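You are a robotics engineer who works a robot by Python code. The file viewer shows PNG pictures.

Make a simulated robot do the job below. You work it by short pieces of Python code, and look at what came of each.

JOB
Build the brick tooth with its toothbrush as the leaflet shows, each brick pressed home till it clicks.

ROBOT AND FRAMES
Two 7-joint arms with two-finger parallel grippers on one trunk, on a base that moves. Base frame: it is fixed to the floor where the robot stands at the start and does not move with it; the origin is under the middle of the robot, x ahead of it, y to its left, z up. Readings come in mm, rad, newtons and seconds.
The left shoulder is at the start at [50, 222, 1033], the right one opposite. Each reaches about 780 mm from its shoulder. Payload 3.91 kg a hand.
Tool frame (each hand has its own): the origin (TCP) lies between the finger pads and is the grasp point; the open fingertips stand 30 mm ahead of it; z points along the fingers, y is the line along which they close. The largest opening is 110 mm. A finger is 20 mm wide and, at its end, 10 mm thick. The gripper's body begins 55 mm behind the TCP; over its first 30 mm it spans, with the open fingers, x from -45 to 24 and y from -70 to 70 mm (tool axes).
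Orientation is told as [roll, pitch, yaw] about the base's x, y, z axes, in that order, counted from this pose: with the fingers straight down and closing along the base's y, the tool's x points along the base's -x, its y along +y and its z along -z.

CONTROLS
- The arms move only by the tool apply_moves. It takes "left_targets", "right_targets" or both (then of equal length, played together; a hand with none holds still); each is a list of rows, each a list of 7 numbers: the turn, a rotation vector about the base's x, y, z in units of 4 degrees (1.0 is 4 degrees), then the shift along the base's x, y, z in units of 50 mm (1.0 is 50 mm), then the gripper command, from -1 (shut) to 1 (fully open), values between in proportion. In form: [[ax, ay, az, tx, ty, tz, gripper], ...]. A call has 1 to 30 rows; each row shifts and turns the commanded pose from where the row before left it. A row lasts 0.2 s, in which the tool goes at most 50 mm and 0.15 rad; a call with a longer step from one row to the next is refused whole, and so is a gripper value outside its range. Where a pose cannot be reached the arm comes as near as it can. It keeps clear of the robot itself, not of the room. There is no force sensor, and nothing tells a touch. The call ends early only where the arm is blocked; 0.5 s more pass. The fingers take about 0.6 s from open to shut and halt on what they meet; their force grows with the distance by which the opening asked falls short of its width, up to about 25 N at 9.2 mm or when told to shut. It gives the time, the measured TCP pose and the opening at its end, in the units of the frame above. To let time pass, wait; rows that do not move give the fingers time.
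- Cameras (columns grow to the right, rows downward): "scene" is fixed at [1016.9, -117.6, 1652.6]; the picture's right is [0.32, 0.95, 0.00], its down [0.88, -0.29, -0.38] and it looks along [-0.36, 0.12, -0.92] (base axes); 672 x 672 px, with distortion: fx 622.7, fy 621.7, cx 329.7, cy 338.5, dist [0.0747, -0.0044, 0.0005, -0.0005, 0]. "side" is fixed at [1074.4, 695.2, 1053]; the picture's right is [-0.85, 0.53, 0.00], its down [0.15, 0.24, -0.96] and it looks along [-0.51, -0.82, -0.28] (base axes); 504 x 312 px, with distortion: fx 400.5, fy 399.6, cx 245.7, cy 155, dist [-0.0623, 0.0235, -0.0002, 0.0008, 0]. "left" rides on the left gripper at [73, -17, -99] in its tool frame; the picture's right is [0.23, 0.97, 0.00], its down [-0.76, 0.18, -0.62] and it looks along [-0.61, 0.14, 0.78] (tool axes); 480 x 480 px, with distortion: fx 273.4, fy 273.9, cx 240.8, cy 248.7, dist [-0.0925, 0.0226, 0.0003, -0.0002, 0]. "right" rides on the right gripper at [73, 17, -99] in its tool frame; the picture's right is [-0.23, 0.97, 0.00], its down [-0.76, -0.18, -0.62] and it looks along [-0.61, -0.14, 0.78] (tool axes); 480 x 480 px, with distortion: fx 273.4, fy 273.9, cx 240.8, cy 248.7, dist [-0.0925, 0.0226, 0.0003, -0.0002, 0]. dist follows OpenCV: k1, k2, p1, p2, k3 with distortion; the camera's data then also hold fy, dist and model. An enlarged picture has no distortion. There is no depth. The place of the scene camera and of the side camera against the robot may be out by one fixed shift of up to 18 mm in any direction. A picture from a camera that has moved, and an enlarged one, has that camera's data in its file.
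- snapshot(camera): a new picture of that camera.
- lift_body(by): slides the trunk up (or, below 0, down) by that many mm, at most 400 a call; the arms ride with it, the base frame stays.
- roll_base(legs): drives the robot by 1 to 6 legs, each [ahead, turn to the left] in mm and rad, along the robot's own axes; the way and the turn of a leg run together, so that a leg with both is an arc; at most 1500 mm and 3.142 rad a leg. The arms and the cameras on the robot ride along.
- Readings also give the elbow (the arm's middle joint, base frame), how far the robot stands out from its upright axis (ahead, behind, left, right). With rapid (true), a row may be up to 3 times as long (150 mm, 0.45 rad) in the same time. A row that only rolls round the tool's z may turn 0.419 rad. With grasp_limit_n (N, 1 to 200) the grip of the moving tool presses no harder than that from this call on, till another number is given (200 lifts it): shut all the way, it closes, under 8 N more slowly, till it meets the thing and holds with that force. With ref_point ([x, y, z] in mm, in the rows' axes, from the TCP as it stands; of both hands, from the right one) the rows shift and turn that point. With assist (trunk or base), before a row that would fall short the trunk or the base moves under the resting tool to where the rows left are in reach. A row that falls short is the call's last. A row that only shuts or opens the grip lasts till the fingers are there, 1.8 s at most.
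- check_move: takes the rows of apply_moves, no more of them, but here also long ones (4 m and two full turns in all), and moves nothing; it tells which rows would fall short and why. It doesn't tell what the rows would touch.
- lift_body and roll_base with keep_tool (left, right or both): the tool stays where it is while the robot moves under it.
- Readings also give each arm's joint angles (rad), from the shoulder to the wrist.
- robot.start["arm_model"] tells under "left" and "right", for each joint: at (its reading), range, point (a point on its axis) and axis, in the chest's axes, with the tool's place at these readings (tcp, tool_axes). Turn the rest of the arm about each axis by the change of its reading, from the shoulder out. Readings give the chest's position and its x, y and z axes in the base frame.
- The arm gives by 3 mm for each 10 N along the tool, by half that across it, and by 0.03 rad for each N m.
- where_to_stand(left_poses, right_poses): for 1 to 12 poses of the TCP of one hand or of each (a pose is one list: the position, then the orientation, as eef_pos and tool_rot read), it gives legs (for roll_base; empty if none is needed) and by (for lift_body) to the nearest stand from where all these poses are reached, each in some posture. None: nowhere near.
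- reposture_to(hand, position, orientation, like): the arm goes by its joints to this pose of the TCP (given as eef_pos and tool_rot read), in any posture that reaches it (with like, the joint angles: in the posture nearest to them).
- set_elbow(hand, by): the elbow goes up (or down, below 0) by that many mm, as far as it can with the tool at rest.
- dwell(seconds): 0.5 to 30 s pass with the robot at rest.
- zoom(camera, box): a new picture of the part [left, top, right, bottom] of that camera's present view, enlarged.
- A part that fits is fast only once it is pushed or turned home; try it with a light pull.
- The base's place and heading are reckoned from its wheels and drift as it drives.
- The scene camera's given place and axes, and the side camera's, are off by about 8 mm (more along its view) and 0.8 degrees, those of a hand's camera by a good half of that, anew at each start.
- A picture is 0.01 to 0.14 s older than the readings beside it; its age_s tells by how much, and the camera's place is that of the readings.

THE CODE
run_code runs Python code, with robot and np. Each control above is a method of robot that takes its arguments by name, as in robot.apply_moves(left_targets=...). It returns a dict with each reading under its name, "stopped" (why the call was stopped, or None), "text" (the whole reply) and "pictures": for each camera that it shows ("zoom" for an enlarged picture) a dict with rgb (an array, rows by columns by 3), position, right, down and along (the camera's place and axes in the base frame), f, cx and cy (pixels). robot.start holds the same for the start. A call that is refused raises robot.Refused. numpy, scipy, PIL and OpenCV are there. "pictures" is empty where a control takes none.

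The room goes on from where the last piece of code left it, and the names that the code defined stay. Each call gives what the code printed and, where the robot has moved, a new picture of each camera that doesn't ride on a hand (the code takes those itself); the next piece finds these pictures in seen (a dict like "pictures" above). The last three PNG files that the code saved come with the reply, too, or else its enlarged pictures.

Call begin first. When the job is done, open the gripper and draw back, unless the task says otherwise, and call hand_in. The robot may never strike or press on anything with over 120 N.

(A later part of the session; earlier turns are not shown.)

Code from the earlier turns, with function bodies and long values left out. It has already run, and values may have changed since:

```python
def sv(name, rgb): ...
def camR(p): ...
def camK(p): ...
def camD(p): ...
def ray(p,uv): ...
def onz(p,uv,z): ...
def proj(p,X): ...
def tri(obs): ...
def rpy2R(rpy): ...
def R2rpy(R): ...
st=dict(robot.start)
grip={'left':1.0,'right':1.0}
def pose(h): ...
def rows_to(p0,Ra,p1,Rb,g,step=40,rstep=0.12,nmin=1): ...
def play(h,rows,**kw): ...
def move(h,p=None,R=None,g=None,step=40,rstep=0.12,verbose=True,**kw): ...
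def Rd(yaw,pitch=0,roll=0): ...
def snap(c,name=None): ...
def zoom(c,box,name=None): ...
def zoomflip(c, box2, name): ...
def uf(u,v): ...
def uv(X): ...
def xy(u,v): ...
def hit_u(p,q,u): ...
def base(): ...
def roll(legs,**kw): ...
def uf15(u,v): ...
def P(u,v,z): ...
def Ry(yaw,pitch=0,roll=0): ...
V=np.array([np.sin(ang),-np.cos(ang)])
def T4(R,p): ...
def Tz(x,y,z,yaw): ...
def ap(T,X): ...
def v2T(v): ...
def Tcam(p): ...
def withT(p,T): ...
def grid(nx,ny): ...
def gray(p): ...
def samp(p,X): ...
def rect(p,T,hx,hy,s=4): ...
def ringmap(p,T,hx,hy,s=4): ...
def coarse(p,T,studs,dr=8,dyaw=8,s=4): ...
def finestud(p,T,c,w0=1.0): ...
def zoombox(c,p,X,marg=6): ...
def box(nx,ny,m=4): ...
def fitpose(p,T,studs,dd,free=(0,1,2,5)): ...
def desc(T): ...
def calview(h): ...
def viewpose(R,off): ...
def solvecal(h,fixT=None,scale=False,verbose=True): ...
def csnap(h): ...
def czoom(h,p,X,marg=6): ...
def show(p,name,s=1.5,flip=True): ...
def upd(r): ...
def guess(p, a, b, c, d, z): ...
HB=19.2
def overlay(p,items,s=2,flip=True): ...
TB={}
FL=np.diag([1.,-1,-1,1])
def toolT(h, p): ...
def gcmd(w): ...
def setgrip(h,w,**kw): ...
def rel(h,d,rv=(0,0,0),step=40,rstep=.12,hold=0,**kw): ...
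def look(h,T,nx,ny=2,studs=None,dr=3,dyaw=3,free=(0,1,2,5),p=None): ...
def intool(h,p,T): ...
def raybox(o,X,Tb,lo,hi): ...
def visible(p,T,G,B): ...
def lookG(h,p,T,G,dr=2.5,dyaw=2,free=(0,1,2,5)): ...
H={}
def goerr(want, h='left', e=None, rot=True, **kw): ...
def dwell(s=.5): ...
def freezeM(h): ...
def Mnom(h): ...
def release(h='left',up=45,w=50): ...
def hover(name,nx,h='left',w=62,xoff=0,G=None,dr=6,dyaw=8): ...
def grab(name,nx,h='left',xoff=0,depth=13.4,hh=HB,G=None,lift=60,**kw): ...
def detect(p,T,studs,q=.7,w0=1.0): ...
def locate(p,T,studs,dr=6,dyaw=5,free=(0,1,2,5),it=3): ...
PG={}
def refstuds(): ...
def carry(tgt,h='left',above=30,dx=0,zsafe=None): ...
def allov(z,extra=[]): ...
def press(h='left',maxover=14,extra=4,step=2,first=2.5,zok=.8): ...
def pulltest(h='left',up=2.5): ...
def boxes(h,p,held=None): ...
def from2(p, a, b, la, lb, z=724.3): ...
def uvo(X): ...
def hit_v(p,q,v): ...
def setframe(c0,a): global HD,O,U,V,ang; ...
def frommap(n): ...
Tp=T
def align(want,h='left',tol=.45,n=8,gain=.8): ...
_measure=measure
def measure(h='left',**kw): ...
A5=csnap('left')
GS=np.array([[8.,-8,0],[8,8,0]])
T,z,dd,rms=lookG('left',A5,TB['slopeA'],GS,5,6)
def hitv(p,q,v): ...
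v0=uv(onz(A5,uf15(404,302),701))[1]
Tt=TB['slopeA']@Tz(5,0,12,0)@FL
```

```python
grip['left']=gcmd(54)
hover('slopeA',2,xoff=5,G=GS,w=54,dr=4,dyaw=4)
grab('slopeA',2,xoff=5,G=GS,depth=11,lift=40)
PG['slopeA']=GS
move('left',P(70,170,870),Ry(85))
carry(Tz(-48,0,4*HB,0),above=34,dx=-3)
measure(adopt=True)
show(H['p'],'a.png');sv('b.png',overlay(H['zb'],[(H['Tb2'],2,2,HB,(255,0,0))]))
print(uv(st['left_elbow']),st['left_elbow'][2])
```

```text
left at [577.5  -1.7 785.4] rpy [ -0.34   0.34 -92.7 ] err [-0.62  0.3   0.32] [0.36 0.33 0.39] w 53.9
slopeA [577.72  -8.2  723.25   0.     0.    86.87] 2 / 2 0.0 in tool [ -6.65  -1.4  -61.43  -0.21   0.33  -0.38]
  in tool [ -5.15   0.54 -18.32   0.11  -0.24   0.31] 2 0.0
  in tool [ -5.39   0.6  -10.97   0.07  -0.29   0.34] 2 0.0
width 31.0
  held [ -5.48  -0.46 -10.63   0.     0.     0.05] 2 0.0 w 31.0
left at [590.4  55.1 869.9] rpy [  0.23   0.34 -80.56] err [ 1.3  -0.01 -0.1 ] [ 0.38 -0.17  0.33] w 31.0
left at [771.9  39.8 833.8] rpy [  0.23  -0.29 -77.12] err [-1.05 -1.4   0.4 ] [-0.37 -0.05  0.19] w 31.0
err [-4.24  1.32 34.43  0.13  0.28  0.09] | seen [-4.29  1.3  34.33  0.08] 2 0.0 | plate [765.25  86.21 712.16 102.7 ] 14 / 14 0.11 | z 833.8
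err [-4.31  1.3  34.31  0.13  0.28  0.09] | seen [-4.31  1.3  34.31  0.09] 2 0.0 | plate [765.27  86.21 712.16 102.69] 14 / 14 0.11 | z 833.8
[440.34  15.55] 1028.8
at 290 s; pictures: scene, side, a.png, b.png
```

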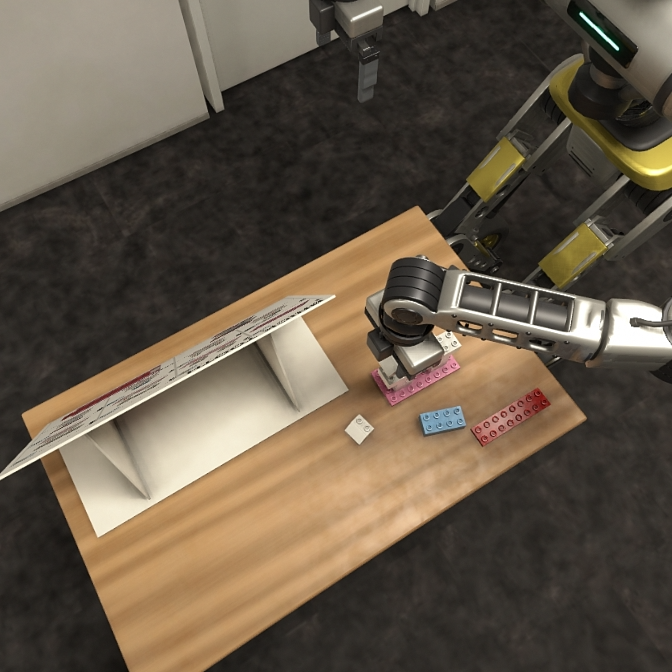

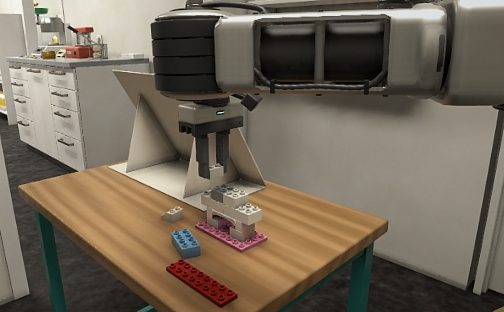

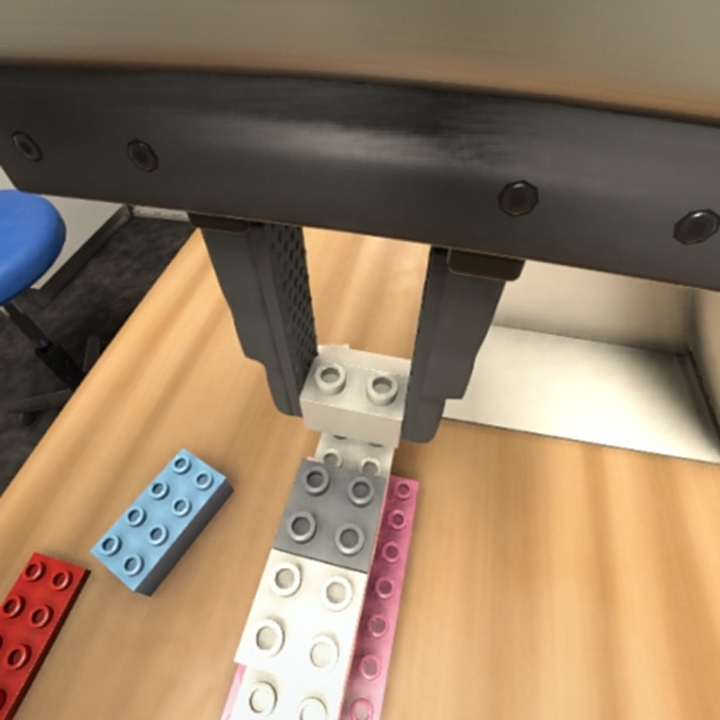

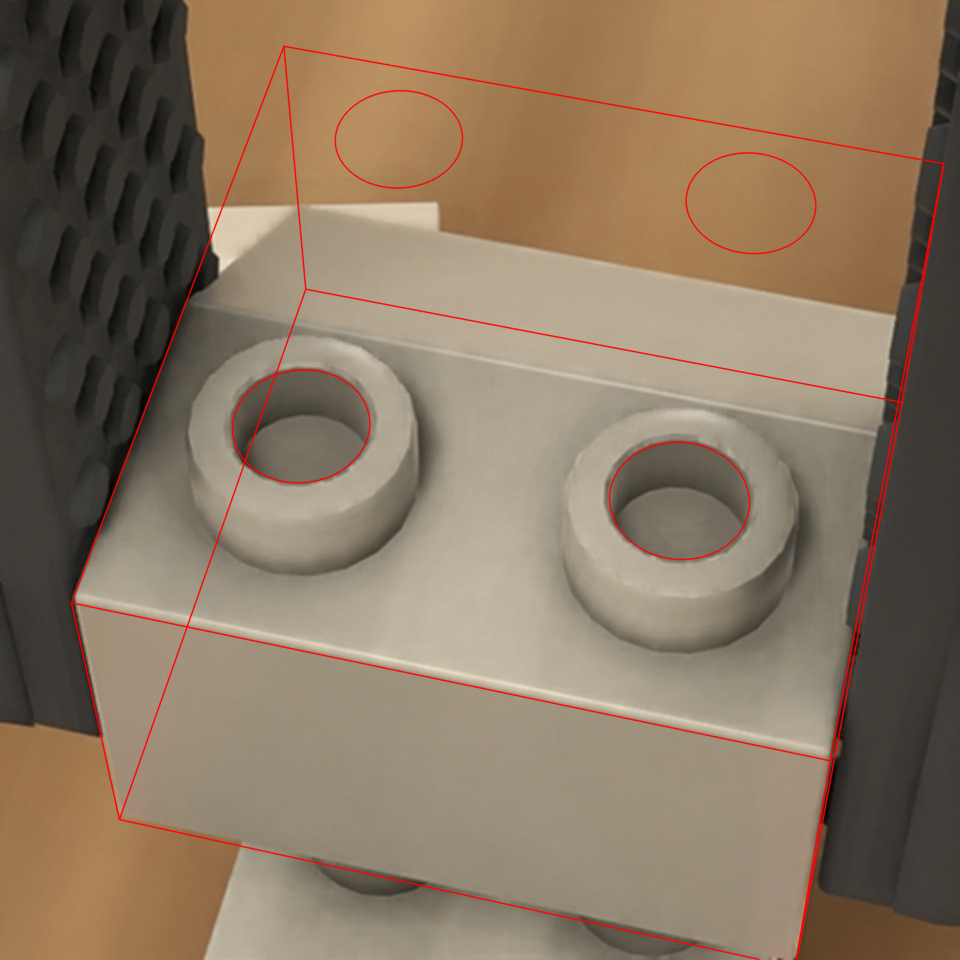

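```python
print(align([-2,0,26],tol=.8))
print(align([-1.5,0,8],tol=.7))
if align([-0.2,0,7.5],tol=.4):
    if press(first=2.5,maxover=14): print(pulltest())
sv('b.png',overlay(H['zb'],[(Tp@H['tgt'],2,2,HB,(255,0,0))]))
z=zoom('side',[180,150,300,260],'a.png')
```

```text
err [-2.14  0.31 25.74  0.16  0.26  0.08] | seen [-2.14  0.31 25.74  0.08] 0 0 | plate [762.55  87.76 711.05 102.72] 14 / 15 0.08 | z 823.7
True
err [-1.04 -0.04  8.15  0.13  0.29  0.07] | seen [-1.04 -0.04  8.15  0.07] 0 0 | plate [764.39  87.6  711.48 102.68] 14 / 14 0.06 | z 806.9
True
err [-1.   -0.19  7.81  0.14  0.28  0.07] | seen [-1.   -0.19  7.81  0.07] 0 0 | plate [764.46  87.61 711.51 102.69] 14 / 14 0.1 | z 806.6
err [-0.05 -0.25  7.79  0.14  0.29  0.07] | seen [-0.05 -0.25  7.79  0.07] 0 0 | plate [764.3   86.69 711.75 102.7 ] 14 / 14 0.09 | z 807.3
err [-0.07 -0.15  5.83  0.13  0.28  0.05] | seen [-0.09 -0.15  5.8   0.06] 2 0.0 | plate [763.81  86.35 711.64 102.7 ] 15 / 15 0.09 | z 803.6
err [-0.05  0.54  3.72  0.15  0.28  0.02] | seen [-0.07  0.54  3.7   0.03] 2 0.0 | plate [764.6   86.62 711.46 102.72] 15 / 15 0.11 | z 803.4
err [-0.05  0.7   3.5   0.09  0.32  0.02] | seen [-0.06  0.69  3.5   0.04] 2 0.0 | plate [764.61  86.73 711.54 102.72] 15 / 15 0.11 | z 803.2
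err [-0.06  0.77  3.48 -0.01  0.36  0.01] | seen [-0.11  0.75  3.4   0.  ] 2 0.0 | plate [763.88  86.98 711.04 102.68] 15 / 15 0.11 | z 803.2
err [-0.08  0.74  3.43 -0.05  0.33  0.05] | seen [-0.11  0.73  3.4   0.07] 2 0.0 | plate [763.9   86.87 711.04 102.65] 15 / 15 0.12 | z 803.2
err [-0.06  0.82  3.46 -0.14  0.44  0.08] | seen [-0.1   0.8   3.41  0.11] 2 0.0 | plate [764.51  87.2  711.52 102.73] 15 / 15 0.09 | z 803.1
err [-0.05  0.81  3.45 -0.18  0.5   0.08] | seen [-0.08  0.8   3.43  0.1 ] 2 0.0 | plate [764.44  87.23 711.51 102.71] 15 / 15 0.09 | z 803.1
err [-0.07  0.83  3.42 -0.19  0.54  0.08] | seen [-0.07  0.83  3.44  0.07] 2 0.0 | plate [764.42  87.23 711.49 102.72] 15 / 15 0.1 | z 803.1
err [-0.06  0.86  3.43 -0.18  0.6   0.09] | seen [-0.09  0.84  3.4   0.1 ] 2 0.0 | plate [764.44  87.18 711.47 102.72] 15 / 15 0.11 | z 803.1
force cap
home False over 14.134278923130523
at 298 s; pictures: scene, side, b.png, a.png
```

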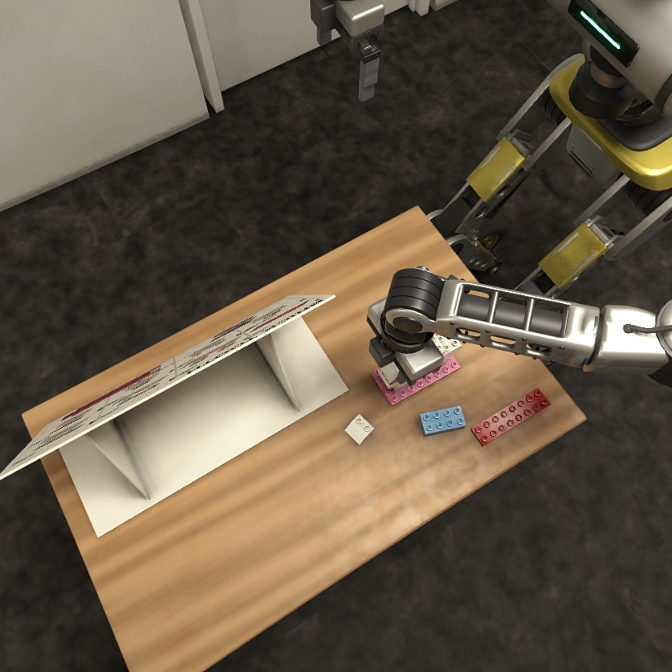

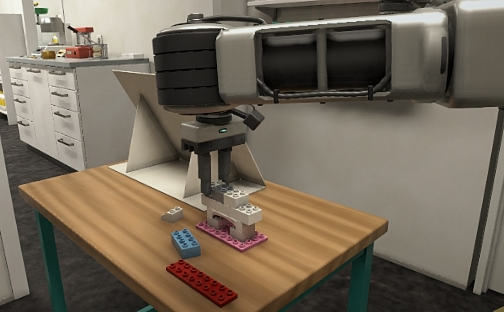

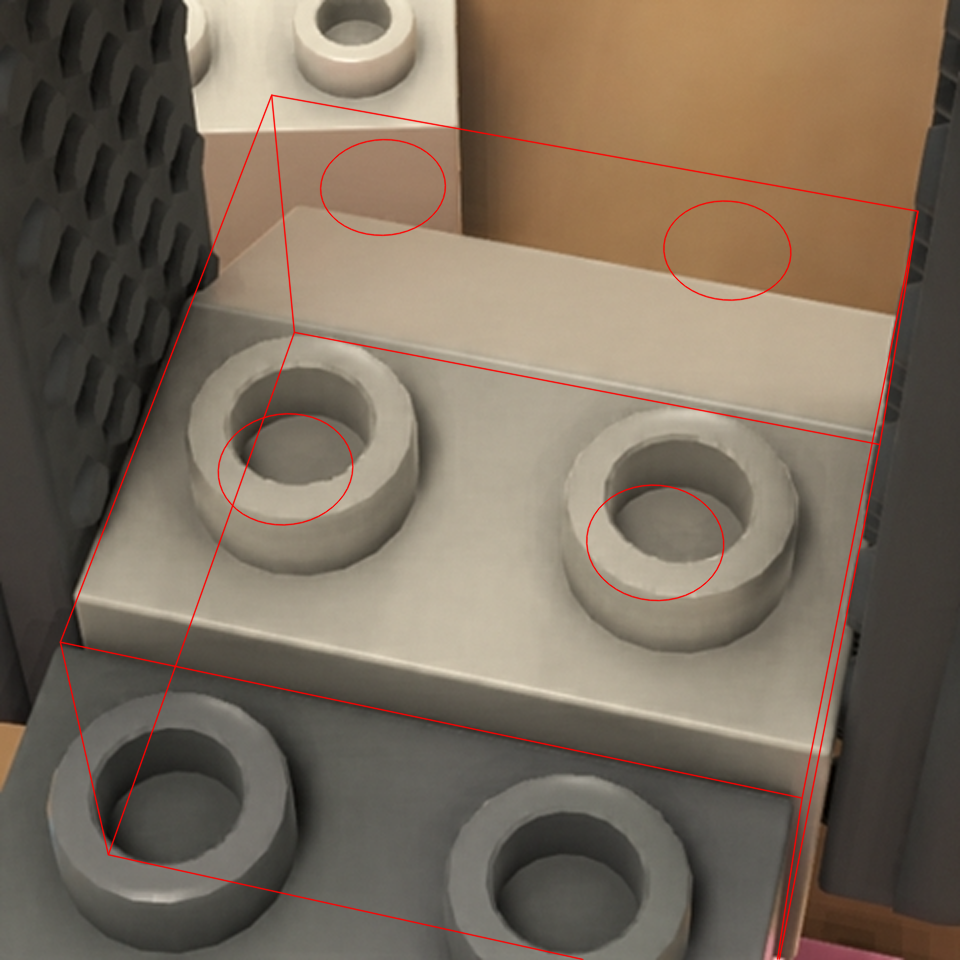

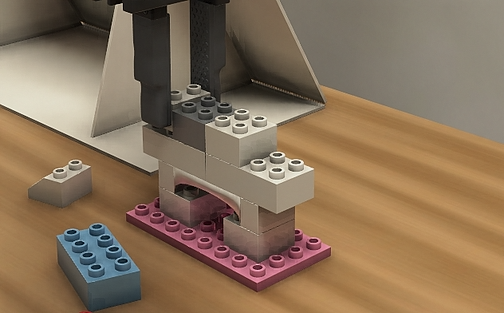

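```python
rel('left',[0,0,H['over']+2.5],step=4,hold=2);measure()
def press(h='left',maxover=14,extra=4,step=2,first=2.5,zok=.8,lat=.5):
    cmd=H['e'][2,3]   # commanded height over the seat
    rel(h,[0,0,-first],hold=1);cmd-=first;e,e2=measure(h);fix=0
    while True:
        if e2[2,3]<zok: break
        if e[2,3]-cmd>maxover: print('force cap');break
        if np.abs(e2[:2,3]).max()>lat and e2[2,3]>2.5:
            if e[2,3]-cmd>4 or fix>=5: print('off sideways');break
            d=(Tp@H['tgt'])[:3,:3]@np.r_[-.8*e2[:2,3],0];rel(h,d,hold=2);fix+=1;e,e2=measure(h);continue
        rel(h,[0,0,-step],hold=1);cmd-=step;e,e2=measure(h)
    home=e2[2,3]<zok
    if home and extra: rel(h,[0,0,-extra],step=2,hold=1);cmd-=extra;e,e2=measure(h)
    H['over']=e[2,3]-cmd;print('home',home,'over',H['over']);return home
if align([-0.15,-0.1,5.8],tol=.3):
    if press(first=2,maxover=13): print(pulltest())
sv('b.png',overlay(H['zb'],[(Tp@H['tgt'],2,2,HB,(255,0,0))]))
```

```text
err [-0.5  -0.02  6.02  0.17  0.28  0.03] | seen [-0.51 -0.01  6.01  0.01] 2 0.0 | plate [762.98  86.6  711.73 102.78] 15 / 15 0.09 | z 804.3
err [-0.6  -0.23  5.32  0.14  0.29  0.03] | seen [-0.6  -0.23  5.32  0.03] 0 0 | plate [764.74  88.11 711.99 102.84] 15 / 15 0.09 | z 805.0
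err [-0.08  0.63  5.36  0.14  0.28  0.04] | seen [-0.08  0.63  5.36  0.04] 0 0 | plate [764.17  88.01 711.1  102.8 ] 15 / 15 0.11 | z 803.8
err [-0.1   0.66  5.36  0.15  0.28  0.03] | seen [-0.1   0.66  5.36  0.03] 0 0 | plate [764.2   88.01 711.11 102.81] 15 / 15 0.09 | z 803.8
err [ 0.01 -0.52  6.43  0.15  0.28 -0.1 ] | seen [ 0.01 -0.52  6.43 -0.1 ] 0 0 | plate [764.08  87.   711.29 102.89] 14 / 14 0.09 | z 806.3
err [-0.89  0.05  5.44  0.13  0.28 -0.11] | seen [-0.89  0.05  5.44 -0.11] 0 0 | plate [763.7   87.24 710.72 102.9 ] 14 / 14 0.08 | z 804.8
err [-0.01 -0.54  5.42  0.13  0.28 -0.07] | seen [-0.01 -0.54  5.42 -0.07] 0 0 | plate [763.01  88.18 711.62 102.83] 14 / 15 0.08 | z 803.7
err [ 0.01 -0.47  6.43  0.14  0.28 -0.09] | seen [ 0.01 -0.47  6.43 -0.09] 0 0 | plate [763.34  86.44 710.8  102.87] 14 / 14 0.11 | z 806.4
err [-0.03 -0.61  6.41  0.15  0.27 -0.07] | seen [-0.03 -0.61  6.41 -0.07] 0 0 | plate [763.38  86.44 710.81 102.86] 15 / 15 0.1 | z 806.4
Traceback (most recent call last):
  File "code63", line 18, in <module>
    sv('b.png',overlay(H['zb'],[(Tp@H['tgt'],2,2,HB,(255,0,0))]))
               ~~~~~~~^^^^^^^^^^^^^^^^^^^^^^^^^^^^^^^^^^^^^^^^^^
  File "code25", line 16, in overlay
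    im=cv2.resize(np.ascontiguousarray(p['rgb']),None,fx=s,fy=s,interpolation=cv2.INTER_CUBIC)
                                       ~^^^^^^^
TypeError: 'NoneType' object is not subscriptable
at 305 s; pictures: scene, side, 909_zoom.png, 912_zoom.png, 915_zoom.png
```

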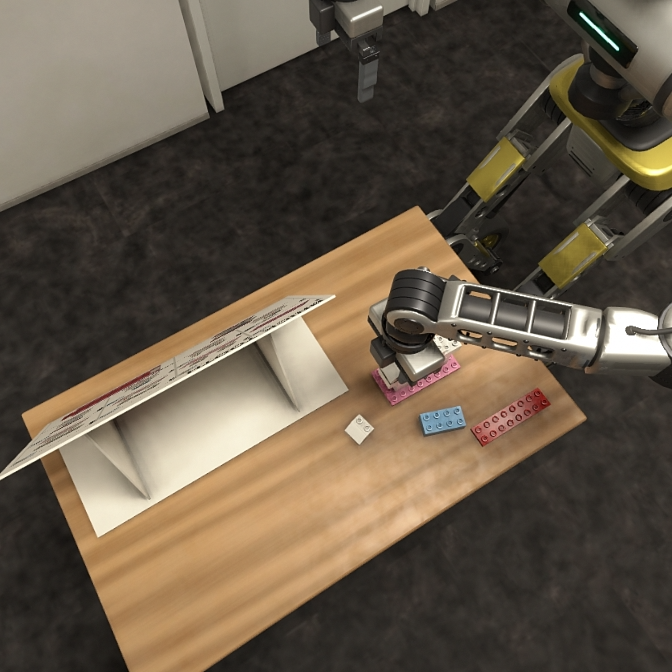

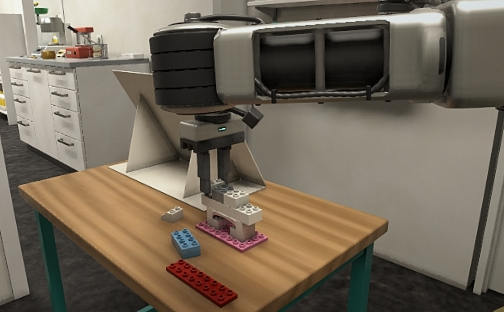

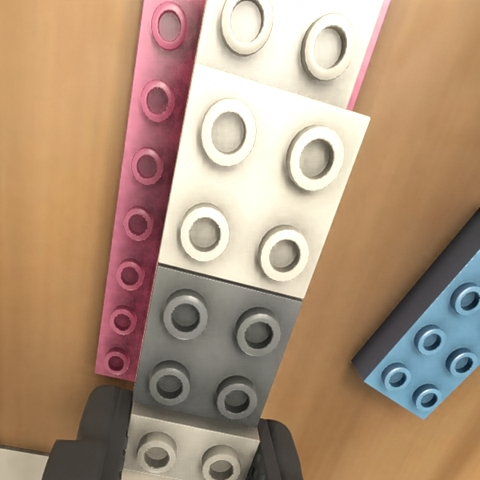

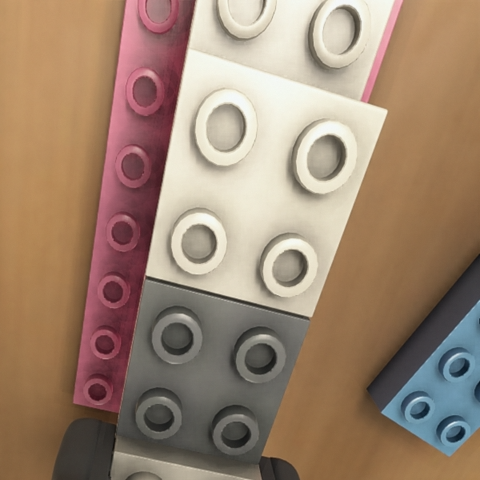

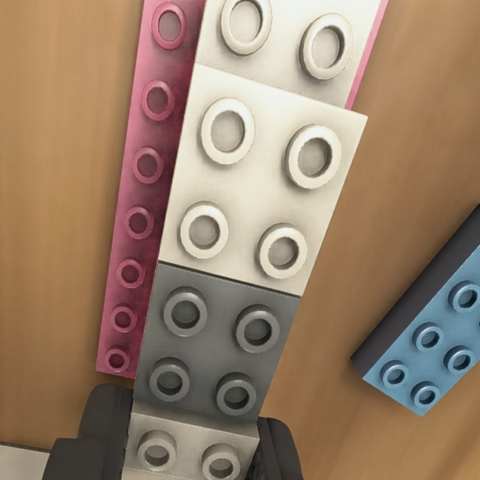

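```python
measure()
if press(first=2.6,maxover=13,lat=.45): print(pulltest())
sv('b.png',overlay(H['zb'],[(Tp@H['tgt'],2,2,HB,(255,0,0))]))
```

```text
err [-0.03 -0.61  6.41  0.15  0.27 -0.07] | seen [-0.08 -0.62  6.36 -0.07] 2 0.0 | plate [763.38  86.44 710.81 102.86] 15 / 15 0.09 | z 806.4
err [-0.06 -0.7   3.39  0.12  0.27 -0.07] | seen [-0.12 -0.71  3.31 -0.06] 2 0.0 | plate [764.33  86.88 711.25 102.94] 15 / 15 0.09 | z 803.2
err [-0.    0.06  3.34  0.13  0.3  -0.11] | seen [-0.04  0.06  3.3  -0.15] 2 0.0 | plate [764.11  86.25 710.96 102.96] 14 / 14 0.1 | z 801.4
err [-0.42 -0.23  2.85  0.16  0.33 -0.09] | seen [-0.46 -0.24  2.82 -0.1 ] 2 0.0 | plate [763.76  86.55 710.99 102.95] 15 / 15 0.1 | z 801.0
err [-0.4  -0.21  2.81  0.13  0.33 -0.09] | seen [-0.44 -0.22  2.77 -0.1 ] 2 0.0 | plate [763.73  86.52 711.05 102.94] 14 / 14 0.09 | z 800.9
err [-0.38 -0.23  2.56  0.14  0.41 -0.07] | seen [-0.44 -0.25  2.49 -0.06] 2 0.0 | plate [762.68  88.3  712.66 102.86] 15 / 15 0.08 | z 801.8
err [-0.37 -0.19  2.29  0.13  0.5  -0.08] | seen [-0.36 -0.18  2.32 -0.11] 2 0.0 | plate [762.64  88.33 712.63 102.88] 14 / 14 0.09 | z 801.6
err [-0.35 -0.2   1.89  0.16  0.57 -0.06] | seen [-0.33 -0.19  1.94 -0.07] 2 0.0 | plate [762.39  88.89 710.3  102.95] 14 / 14 0.1 | z 800.5
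err [-0.36 -0.19 -0.56  0.17  0.5  -0.07] | seen [-0.32 -0.17 -0.49 -0.11] 2 0.0 | plate [763.35  88.58 710.45 102.9 ] 14 / 14 0.1 | z 798.7
err [-0.39 -0.22 -0.61  0.26  0.47 -0.07] | seen [-0.4  -0.24 -0.62 -0.12] 2 0.0 | plate [763.22  88.41 710.43 102.9 ] 14 / 14 0.12 | z 798.7
home True over 9.57499532432164
err [-0.4  -0.24 -0.59  0.26  0.41 -0.06] | seen [-0.42 -0.26 -0.59 -0.05] 2 0.0 | plate [760.82  89.17 711.06 102.87] 14 / 14 0.11 | z 798.2
err [-0.4  -0.23 -0.57  0.23  0.38 -0.08] | seen [-0.42 -0.23 -0.58 -0.09] 2 0.0 | plate [762.94  87.79 713.47 102.85] 14 / 14 0.1 | z 800.1
pull: plate rose 2.4056433002261883 gap -0.575203443685723
err [-0.43 -0.26 -0.58  0.23  0.35 -0.06] | seen [-0.5  -0.28 -0.65 -0.06] 2 0.0 | plate [762.11  88.72 710.77 102.8 ] 14 / 14 0.11 | z 798.6
True
at 313 s; pictures: scene, side, b.png
```

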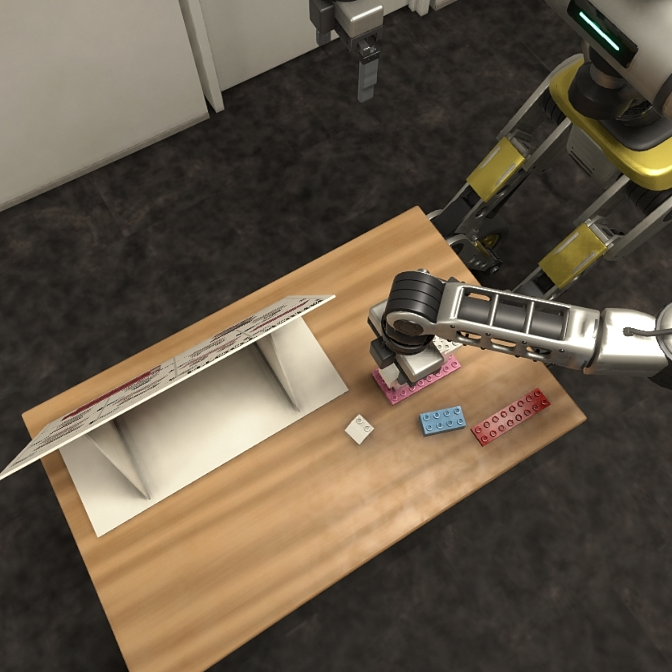

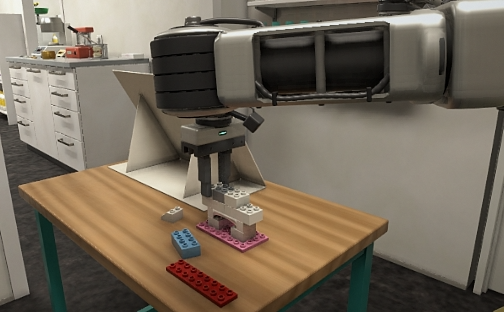

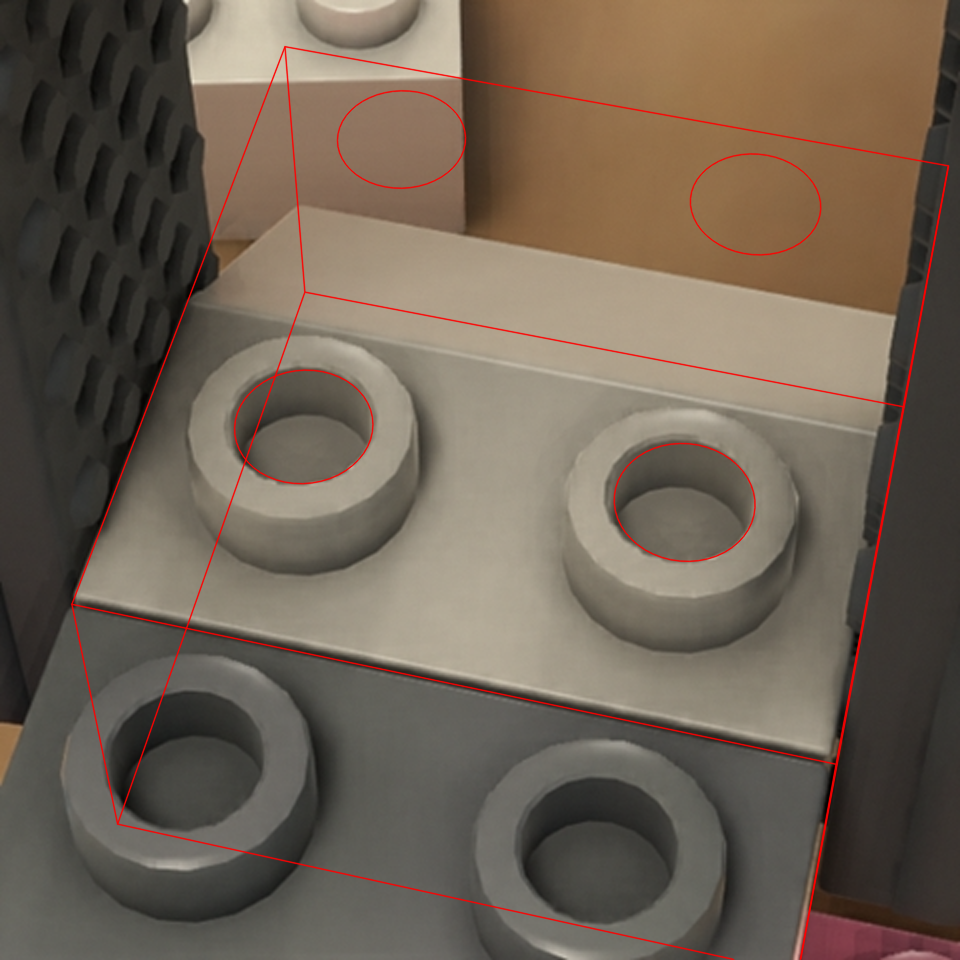

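```python
release(up=55)
grip['left']=gcmd(54)
move('left',P(290,300,860),Ry(100))
hover('slopeB',2,xoff=4,G=GS,w=54,dr=6,dyaw=7)
show(H['p'],'a.png')
z=zoom('side',[150,100,310,260],'b.png')
```

```text
width 49.6
left at [834.8 -14.5 858.2] rpy [ -0.06   0.57 -65.78] err [ 0.65  2.82 -1.8 ] [0.5  0.29 0.11] w 53.9
left at [825.4 -22.2 785.3] rpy [ -0.06  -0.4  -63.37] err [-2.23 -0.18  1.  ] [-0.38 -0.13 -0.14] w 53.9
slopeB [831.88 -28.7  723.59   0.     0.   117.66] 2 / 2 0.0 in tool [ -9.17  -3.03 -60.97  -0.08  -0.34   1.13]
at 316 s; pictures: scene, side, a.png, b.png
```

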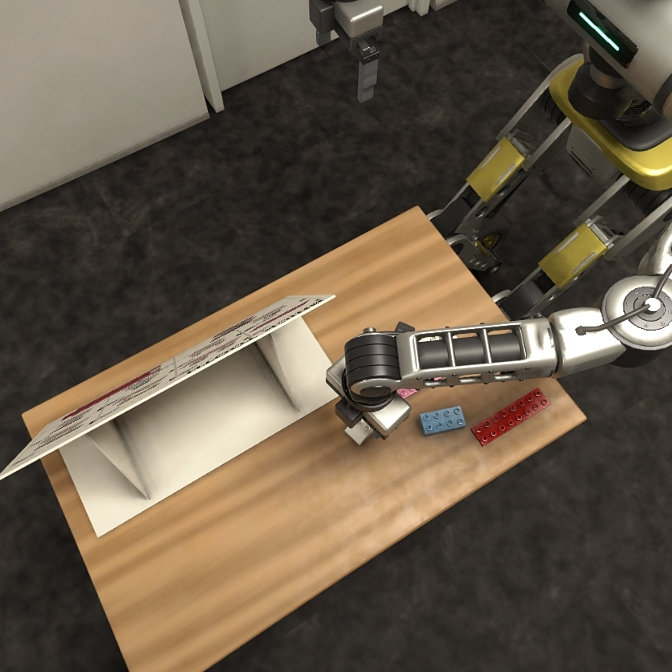

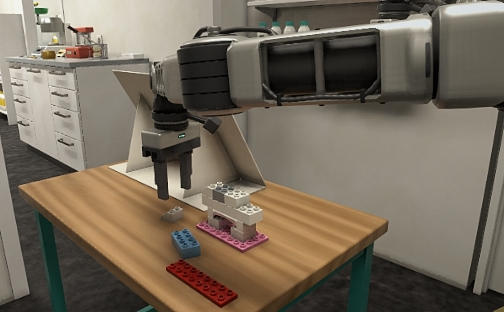

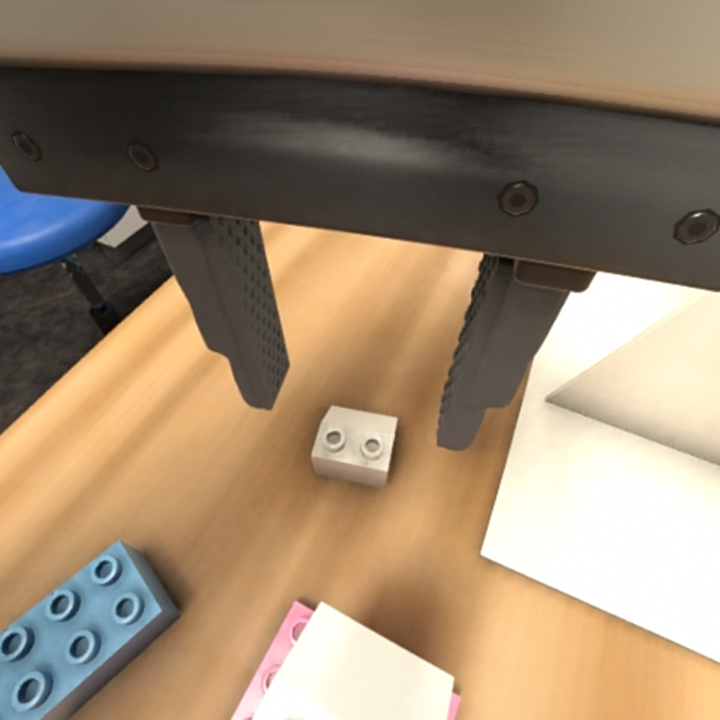

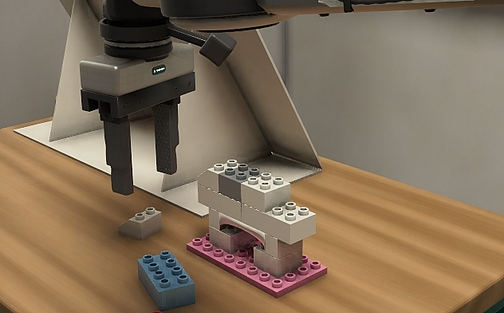

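```python
grab('slopeB',2,xoff=4,G=GS,depth=11,lift=130)
PG['slopeB']=GS*[-1,1,1]
move('left',P(310,150,880),Ry(150));move('left',P(300,130,880),Ry(210));move('left',P(280,130,880),Ry(268))
print(st['left_joint angles'])
carry(Tz(48,0,4*HB,180),above=34,dx=-3)
measure(adopt=True)
show(H['p'],'a.png');sv('b.png',overlay(H['zb'],[(H['Tb2'],2,2,HB,(255,0,0))]))
```

```text
in tool [ -1.39   0.32 -18.03   0.1    0.08  -0.14] 2 0.0
  in tool [ -4.2    0.05 -11.71   0.07   0.01  -0.06] 2 0.0
  in tool [ -3.38   0.97 -10.87   0.07   0.11  -0.36] 2 0.0
width 30.8
  held [ -4.25  -0.47 -10.62  -0.     0.    -0.05] 2 0.0 w 30.8
left at [815.8 134.  879. ] rpy [ -0.06   0.11 -15.7 ] err [-1.17  0.97 -1.  ] [-0.02  0.13  0.19] w 30.8
left at [803.4 149.5 879.6] rpy [-0.17 -0.06 44.06] err [ 1.   -0.48 -0.4 ] [-0.08 -0.16 -0.05] w 30.8
left at [783.3 143.6 881.2] rpy [ -0.11  -0.11 102.33] err [ 0.3  -1.51  1.2 ] [ 0.14 -0.09  0.22] w 30.8
[1.571, 0.908, -1.492, 1.913, -1.543, 1.649, 0.965]
left at [752.1 131.7 831. ] rpy [ -0.17  -0.29 102.73] err [ 0.45 -2.39 -1.27] [ 0.16  0.16 -0.12] w 30.8
err [-1.04 -0.17 32.98 -0.11  0.17 -0.24] | seen [-0.86 -0.12 33.18 -0.24] 2 0.0 | plate [763.99  87.38 710.69 102.89] 13 / 15 0.14 | z 831.0
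err [-0.86 -0.09 33.09 -0.1   0.18 -0.3 ] | seen [-0.86 -0.09 33.09 -0.3 ] 2 0.0 | plate [763.98  87.36 710.8  102.93] 12 / 14 0.17 | z 831.0
at 330 s; pictures: scene, side, a.png, b.png
```

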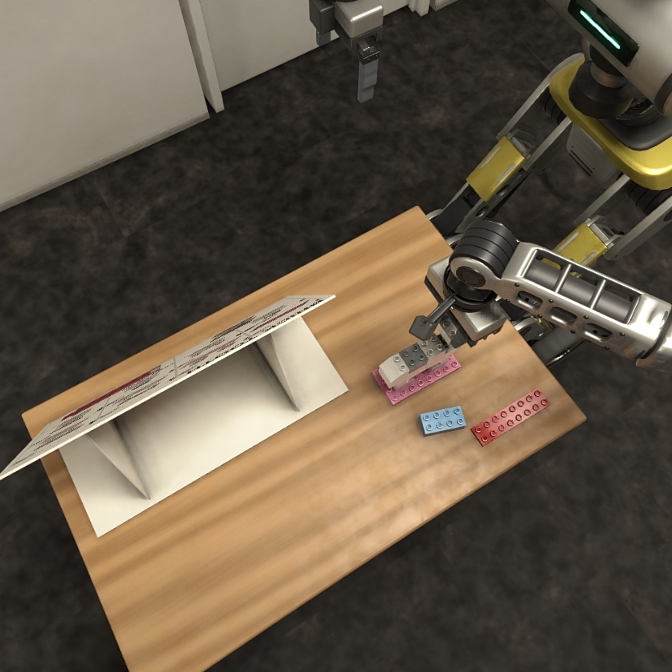

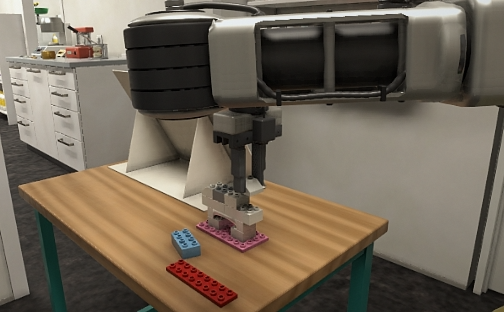

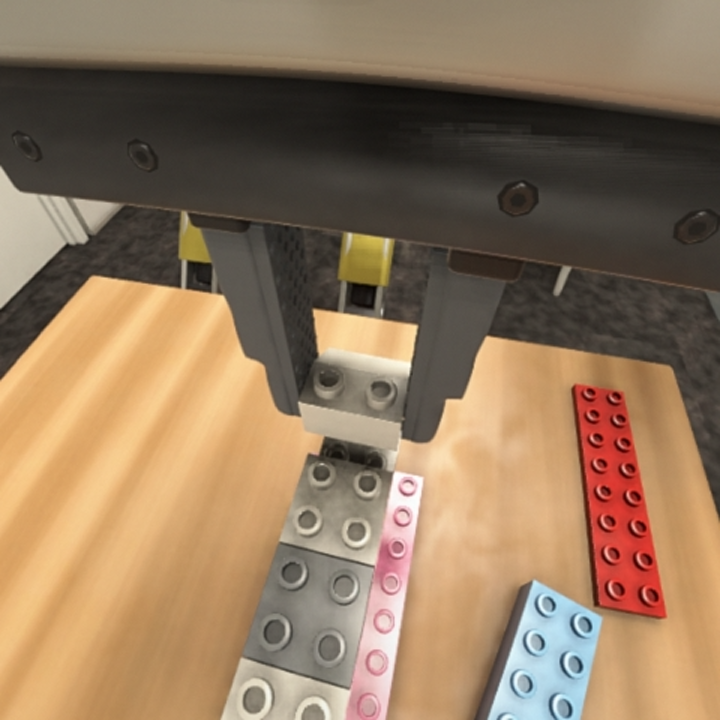

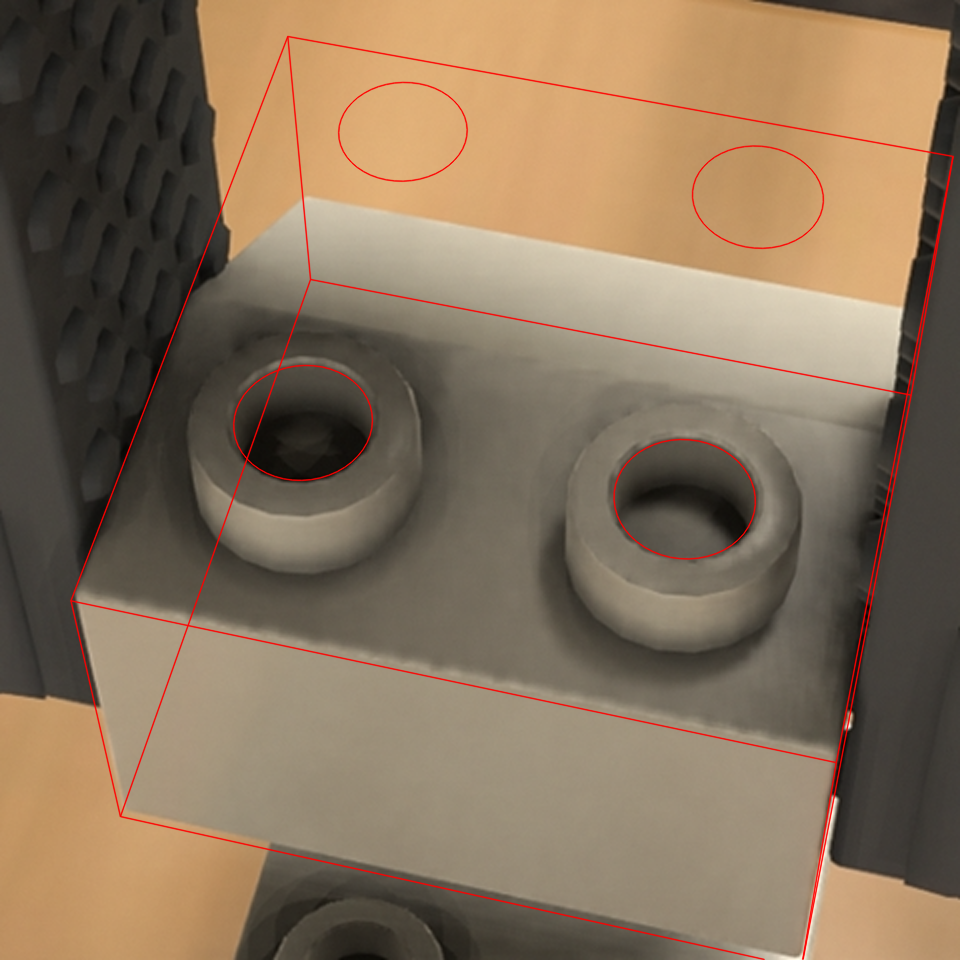

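```python
print(align([-2,0,26],tol=.8))
print(align([-1.5,0,8],tol=.8))
ok=align([-0.35,-0.15,6.5],tol=.45,n=5);measure()
if np.abs(H['e2'][:2,3]).max()<1:
    if press(first=H['e'][2,3]-3.6,maxover=13,lat=.55,zok=.5): print(pulltest())
sv('b.png',overlay(H['zb'],[(Tp@H['tgt'],2,2,HB,(255,0,0))]))
```

```text
err [-1.53  0.59 26.76 -0.1   0.19 -0.24] | seen [-1.53  0.59 26.76 -0.24] 0 0 | plate [763.3   88.93 711.74 102.83] 13 / 14 0.19 | z 825.5
True
err [-1.62  0.68  7.68 -0.09  0.21 -0.28] | seen [-1.62  0.68  7.68 -0.28] 0 0 | plate [761.88  87.63 711.24 102.9 ] 12 / 14 0.19 | z 806.1
True
err [-0.78  0.11  6.58 -0.09  0.22 -0.27] | seen [-0.78  0.11  6.58 -0.27] 0 0 | plate [762.06  87.72 710.99 102.89] 12 / 14 0.17 | z 805.8
err [-0.78  0.12  6.58 -0.09  0.22 -0.28] | seen [-0.85  0.09  6.46 -0.29] 2 0.0 | plate [762.06  87.72 710.99 102.91] 12 / 14 0.17 | z 805.8
err [-0.91  0.13  4.2  -0.06  0.18 -0.25] | seen [-0.96  0.11  4.11 -0.27] 2 0.0 | plate [760.52  88.05 710.76 102.86] 12 / 14 0.18 | z 802.8
err [-0.92  0.14  4.25 -0.06  0.16 -0.28] | seen [-1.01  0.11  4.1  -0.28] 2 0.0 | plate [760.55  88.08 710.68 102.87] 12 / 14 0.18 | z 802.8
err [-0.11  0.04  3.46 -0.06  0.25 -0.27] | seen [-0.19  0.01  3.34 -0.26] 2 0.0 | plate [762.83  87.36 711.35 102.98] 12 / 14 0.18 | z 801.0
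err [-0.13  0.04  3.32 -0.07  0.19 -0.28] | seen [-0.2   0.02  3.2  -0.32] 2 0.0 | plate [762.89  87.42 711.32 102.97] 12 / 14 0.18 | z 800.8
err [-0.07  0.13  3.11 -0.15  0.27 -0.36] | seen [-0.12  0.11  3.03 -0.35] 2 0.0 | plate [762.82  87.39 711.26 103.  ] 12 / 14 0.18 | z 800.6
err [-0.07  0.06  2.81 -0.17  0.25 -0.3 ] | seen [-0.13  0.05  2.73 -0.29] 2 0.0 | plate [761.95  87.64 711.67 102.89] 12 / 14 0.16 | z 801.7
err [-0.07  0.07  0.02 -0.19  0.27 -0.3 ] | seen [-0.07  0.07  0.03 -0.3 ] 2 0.0 | plate [762.73  87.7  712.33 102.97] 12 / 14 0.16 | z 799.1
err [-0.08  0.09  0.   -0.18  0.27 -0.32] | seen [-0.08  0.09  0.02 -0.31] 2 0.0 | plate [762.75  87.59 712.33 102.99] 12 / 14 0.17 | z 799.0
home True over 8.403229075326772
err [-0.08  0.07  0.07 -0.19  0.27 -0.29] | seen [-0.13  0.05 -0.01 -0.3 ] 2 0.0 | plate [761.44  86.37 710.24 102.93] 12 / 13 0.17 | z 798.5
err [-0.06  0.08  0.08 -0.18  0.28 -0.3 ] | seen [-0.11  0.07  0.01 -0.29] 2 0.0 | plate [762.12  87.36 712.72 103.04] 12 / 14 0.17 | z 800.0
pull: plate rose 2.4754349844597527 gap 0.012726721080184689
err [-0.08  0.09  0.04 -0.17  0.27 -0.31] | seen [-0.1   0.09  0.03 -0.3 ] 2 0.0 | plate [761.22  87.5  711.03 102.9 ] 12 / 14 0.17 | z 798.3
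True
at 339 s; pictures: scene, side, b.png
```

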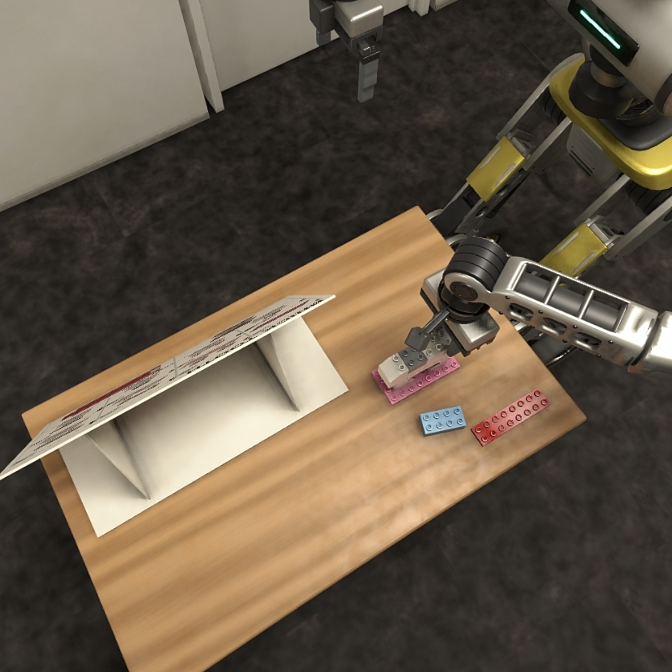

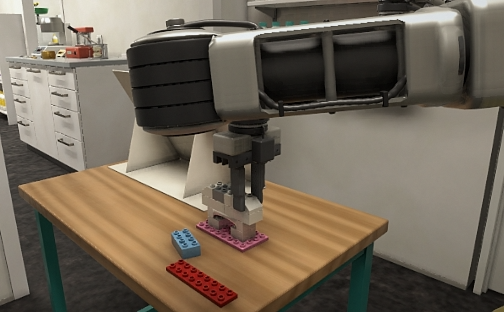

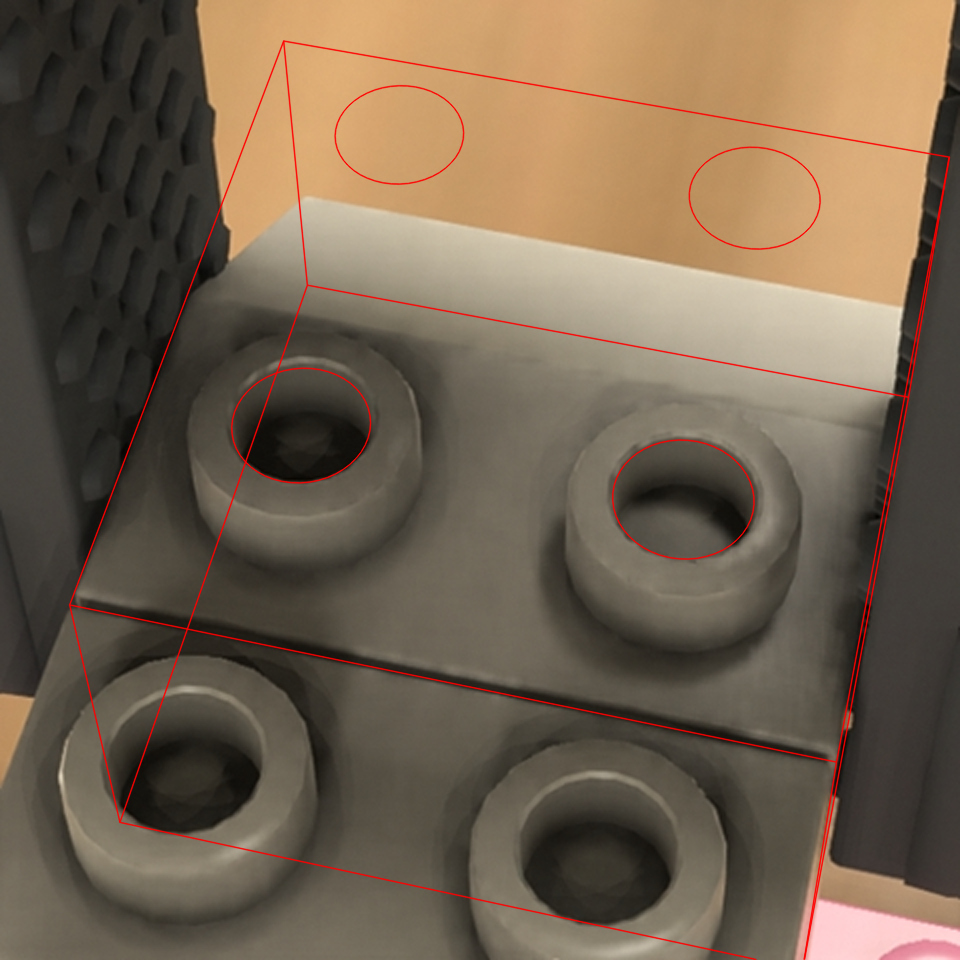

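```python
release(up=70)
grip['left']=gcmd(52)
move('left',P(300,130,880),Ry(210));move('left',P(320,150,880),Ry(140));move('left',P(337,190,860),Ry(72))
print(desc(TB['blue']),uv(Tp[:3,3]))
hover('blue',4,w=52)
Tt=TB['blue']@Tz(0,0,15.5,0)@FL
print([ap(np.linalg.inv(Tp),ap(Tt,[x,y,-55])).round(1) for x in(-45,-24,24) for y in(-70,)])
z=zoom('side',[150,130,290,270],'b.png')
```

```text
width 49.9
left at [801.9 148.9 879.6] rpy [ 0.   -0.17 43.95] err [-0.5  -1.08 -0.4 ] [ 0.12 -0.12 -0.17] w 52.0
left at [827.8 137.5 879. ] rpy [ -0.06   0.06 -25.73] err [ 1.13  2.03 -1.  ] [-0.03  0.08  0.16] w 52.0
left at [853.4 100.6 858.6] rpy [  0.23   0.17 -93.97] err [ 0.49 -0.22 -1.4 ] [ 0.16 -0.24 -0.08] w 52.0
[853.67  96.83 724.3    0.     0.    84.7 ] [244.83 180.56]
left at [852.5  95.8 782.2] rpy [ -0.17  -0.11 -95.17] err [-1.17 -1.03 -2.1 ] [-0.1   0.18  0.13] w 52.0
blue [854.05  94.71 723.61   0.     0.    85.12] 8 / 8 0.09 in tool [ -0.58  -3.33 -59.03  -0.17  -0.16   0.27]
[array([-35.3, -12.1,  83. ]), array([-15.3, -18.5,  83. ]), array([ 30.4, -33.2,  83. ])]
at 349 s; pictures: scene, side, b.png
```

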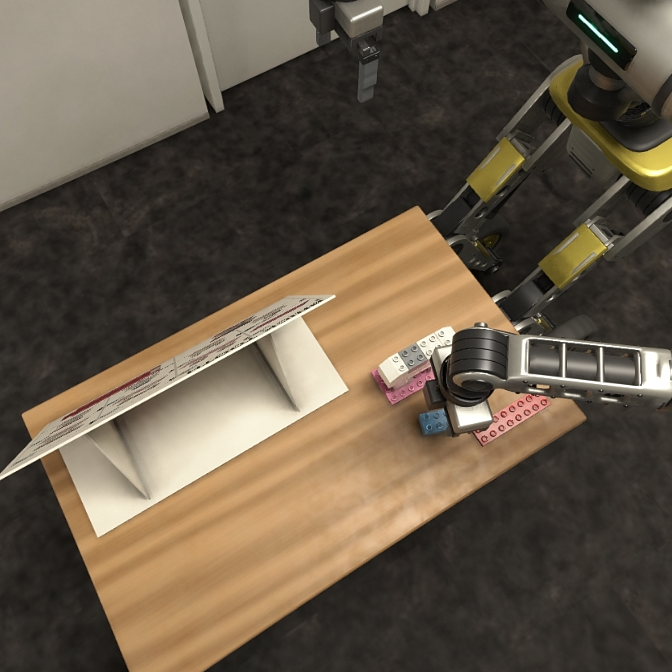

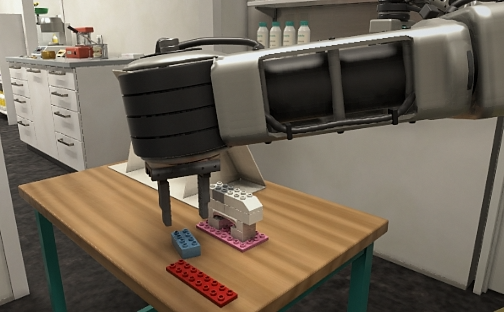

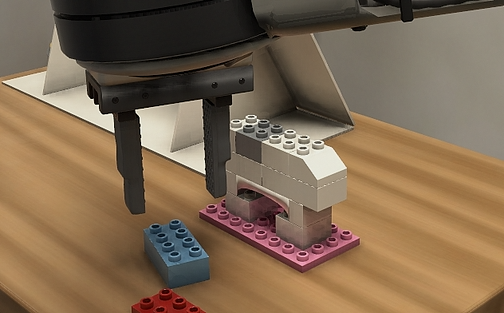

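```python
grab('blue',4,depth=14.5,lift=135)
carry(Tz(0,0,5*HB,0),above=30)
measure(hfree=range(6),adopt=True)
print(align([0,0,7],tol=.45,n=5));measure(hfree=range(6))
show(H['p'],'a.png')
```

```text
in tool [ -1.46   0.26 -22.92  -0.2   -0.18   0.27] 8 0.24
  in tool [  0.91   0.17 -15.21   0.04   0.53  -0.27] 8 0.18
  in tool [  0.51   0.3  -14.7    0.38  -0.13   0.26] 8 0.21
width 30.6
  held [  0.29  -0.46 -14.72   0.     0.     0.24] 8 0.19 w 30.6
left at [761.3  86.7 853.4] rpy [  0.29  -0.11 -77.18] err [ 1.21 -0.5   1.65] [-0.01  0.    0.16] w 30.6
err [ 0.66  0.82 30.62  0.04  0.14  0.21] | seen [ 0.67  0.84 30.67  0.21] 8 0.24 | plate [762.32  87.18 712.05 102.8 ] 9 / 9 0.08 | z 853.4
err [ 0.62  0.81 30.62  0.53  0.21  0.18] | seen [ 0.62  0.81 30.62  0.18] 8 0.13 | plate [762.35  87.17 712.06 102.79] 8 / 8 0.06 | z 853.4
err [ 0.09  0.06  6.73  0.11  0.33 -0.32] | seen [ 0.09  0.06  6.73 -0.32] 0 0 | plate [762.6   87.08 711.06 102.86] 8 / 8 0.07 | z 829.2
True
err [ 0.07  0.06  6.67  0.12  0.33 -0.33] | seen [ 0.07  0.06  6.66 -0.34] 8 0.16 | plate [762.61  87.1  711.13 102.87] 8 / 8 0.08 | z 829.2
at 357 s; pictures: scene, side, a.png
```

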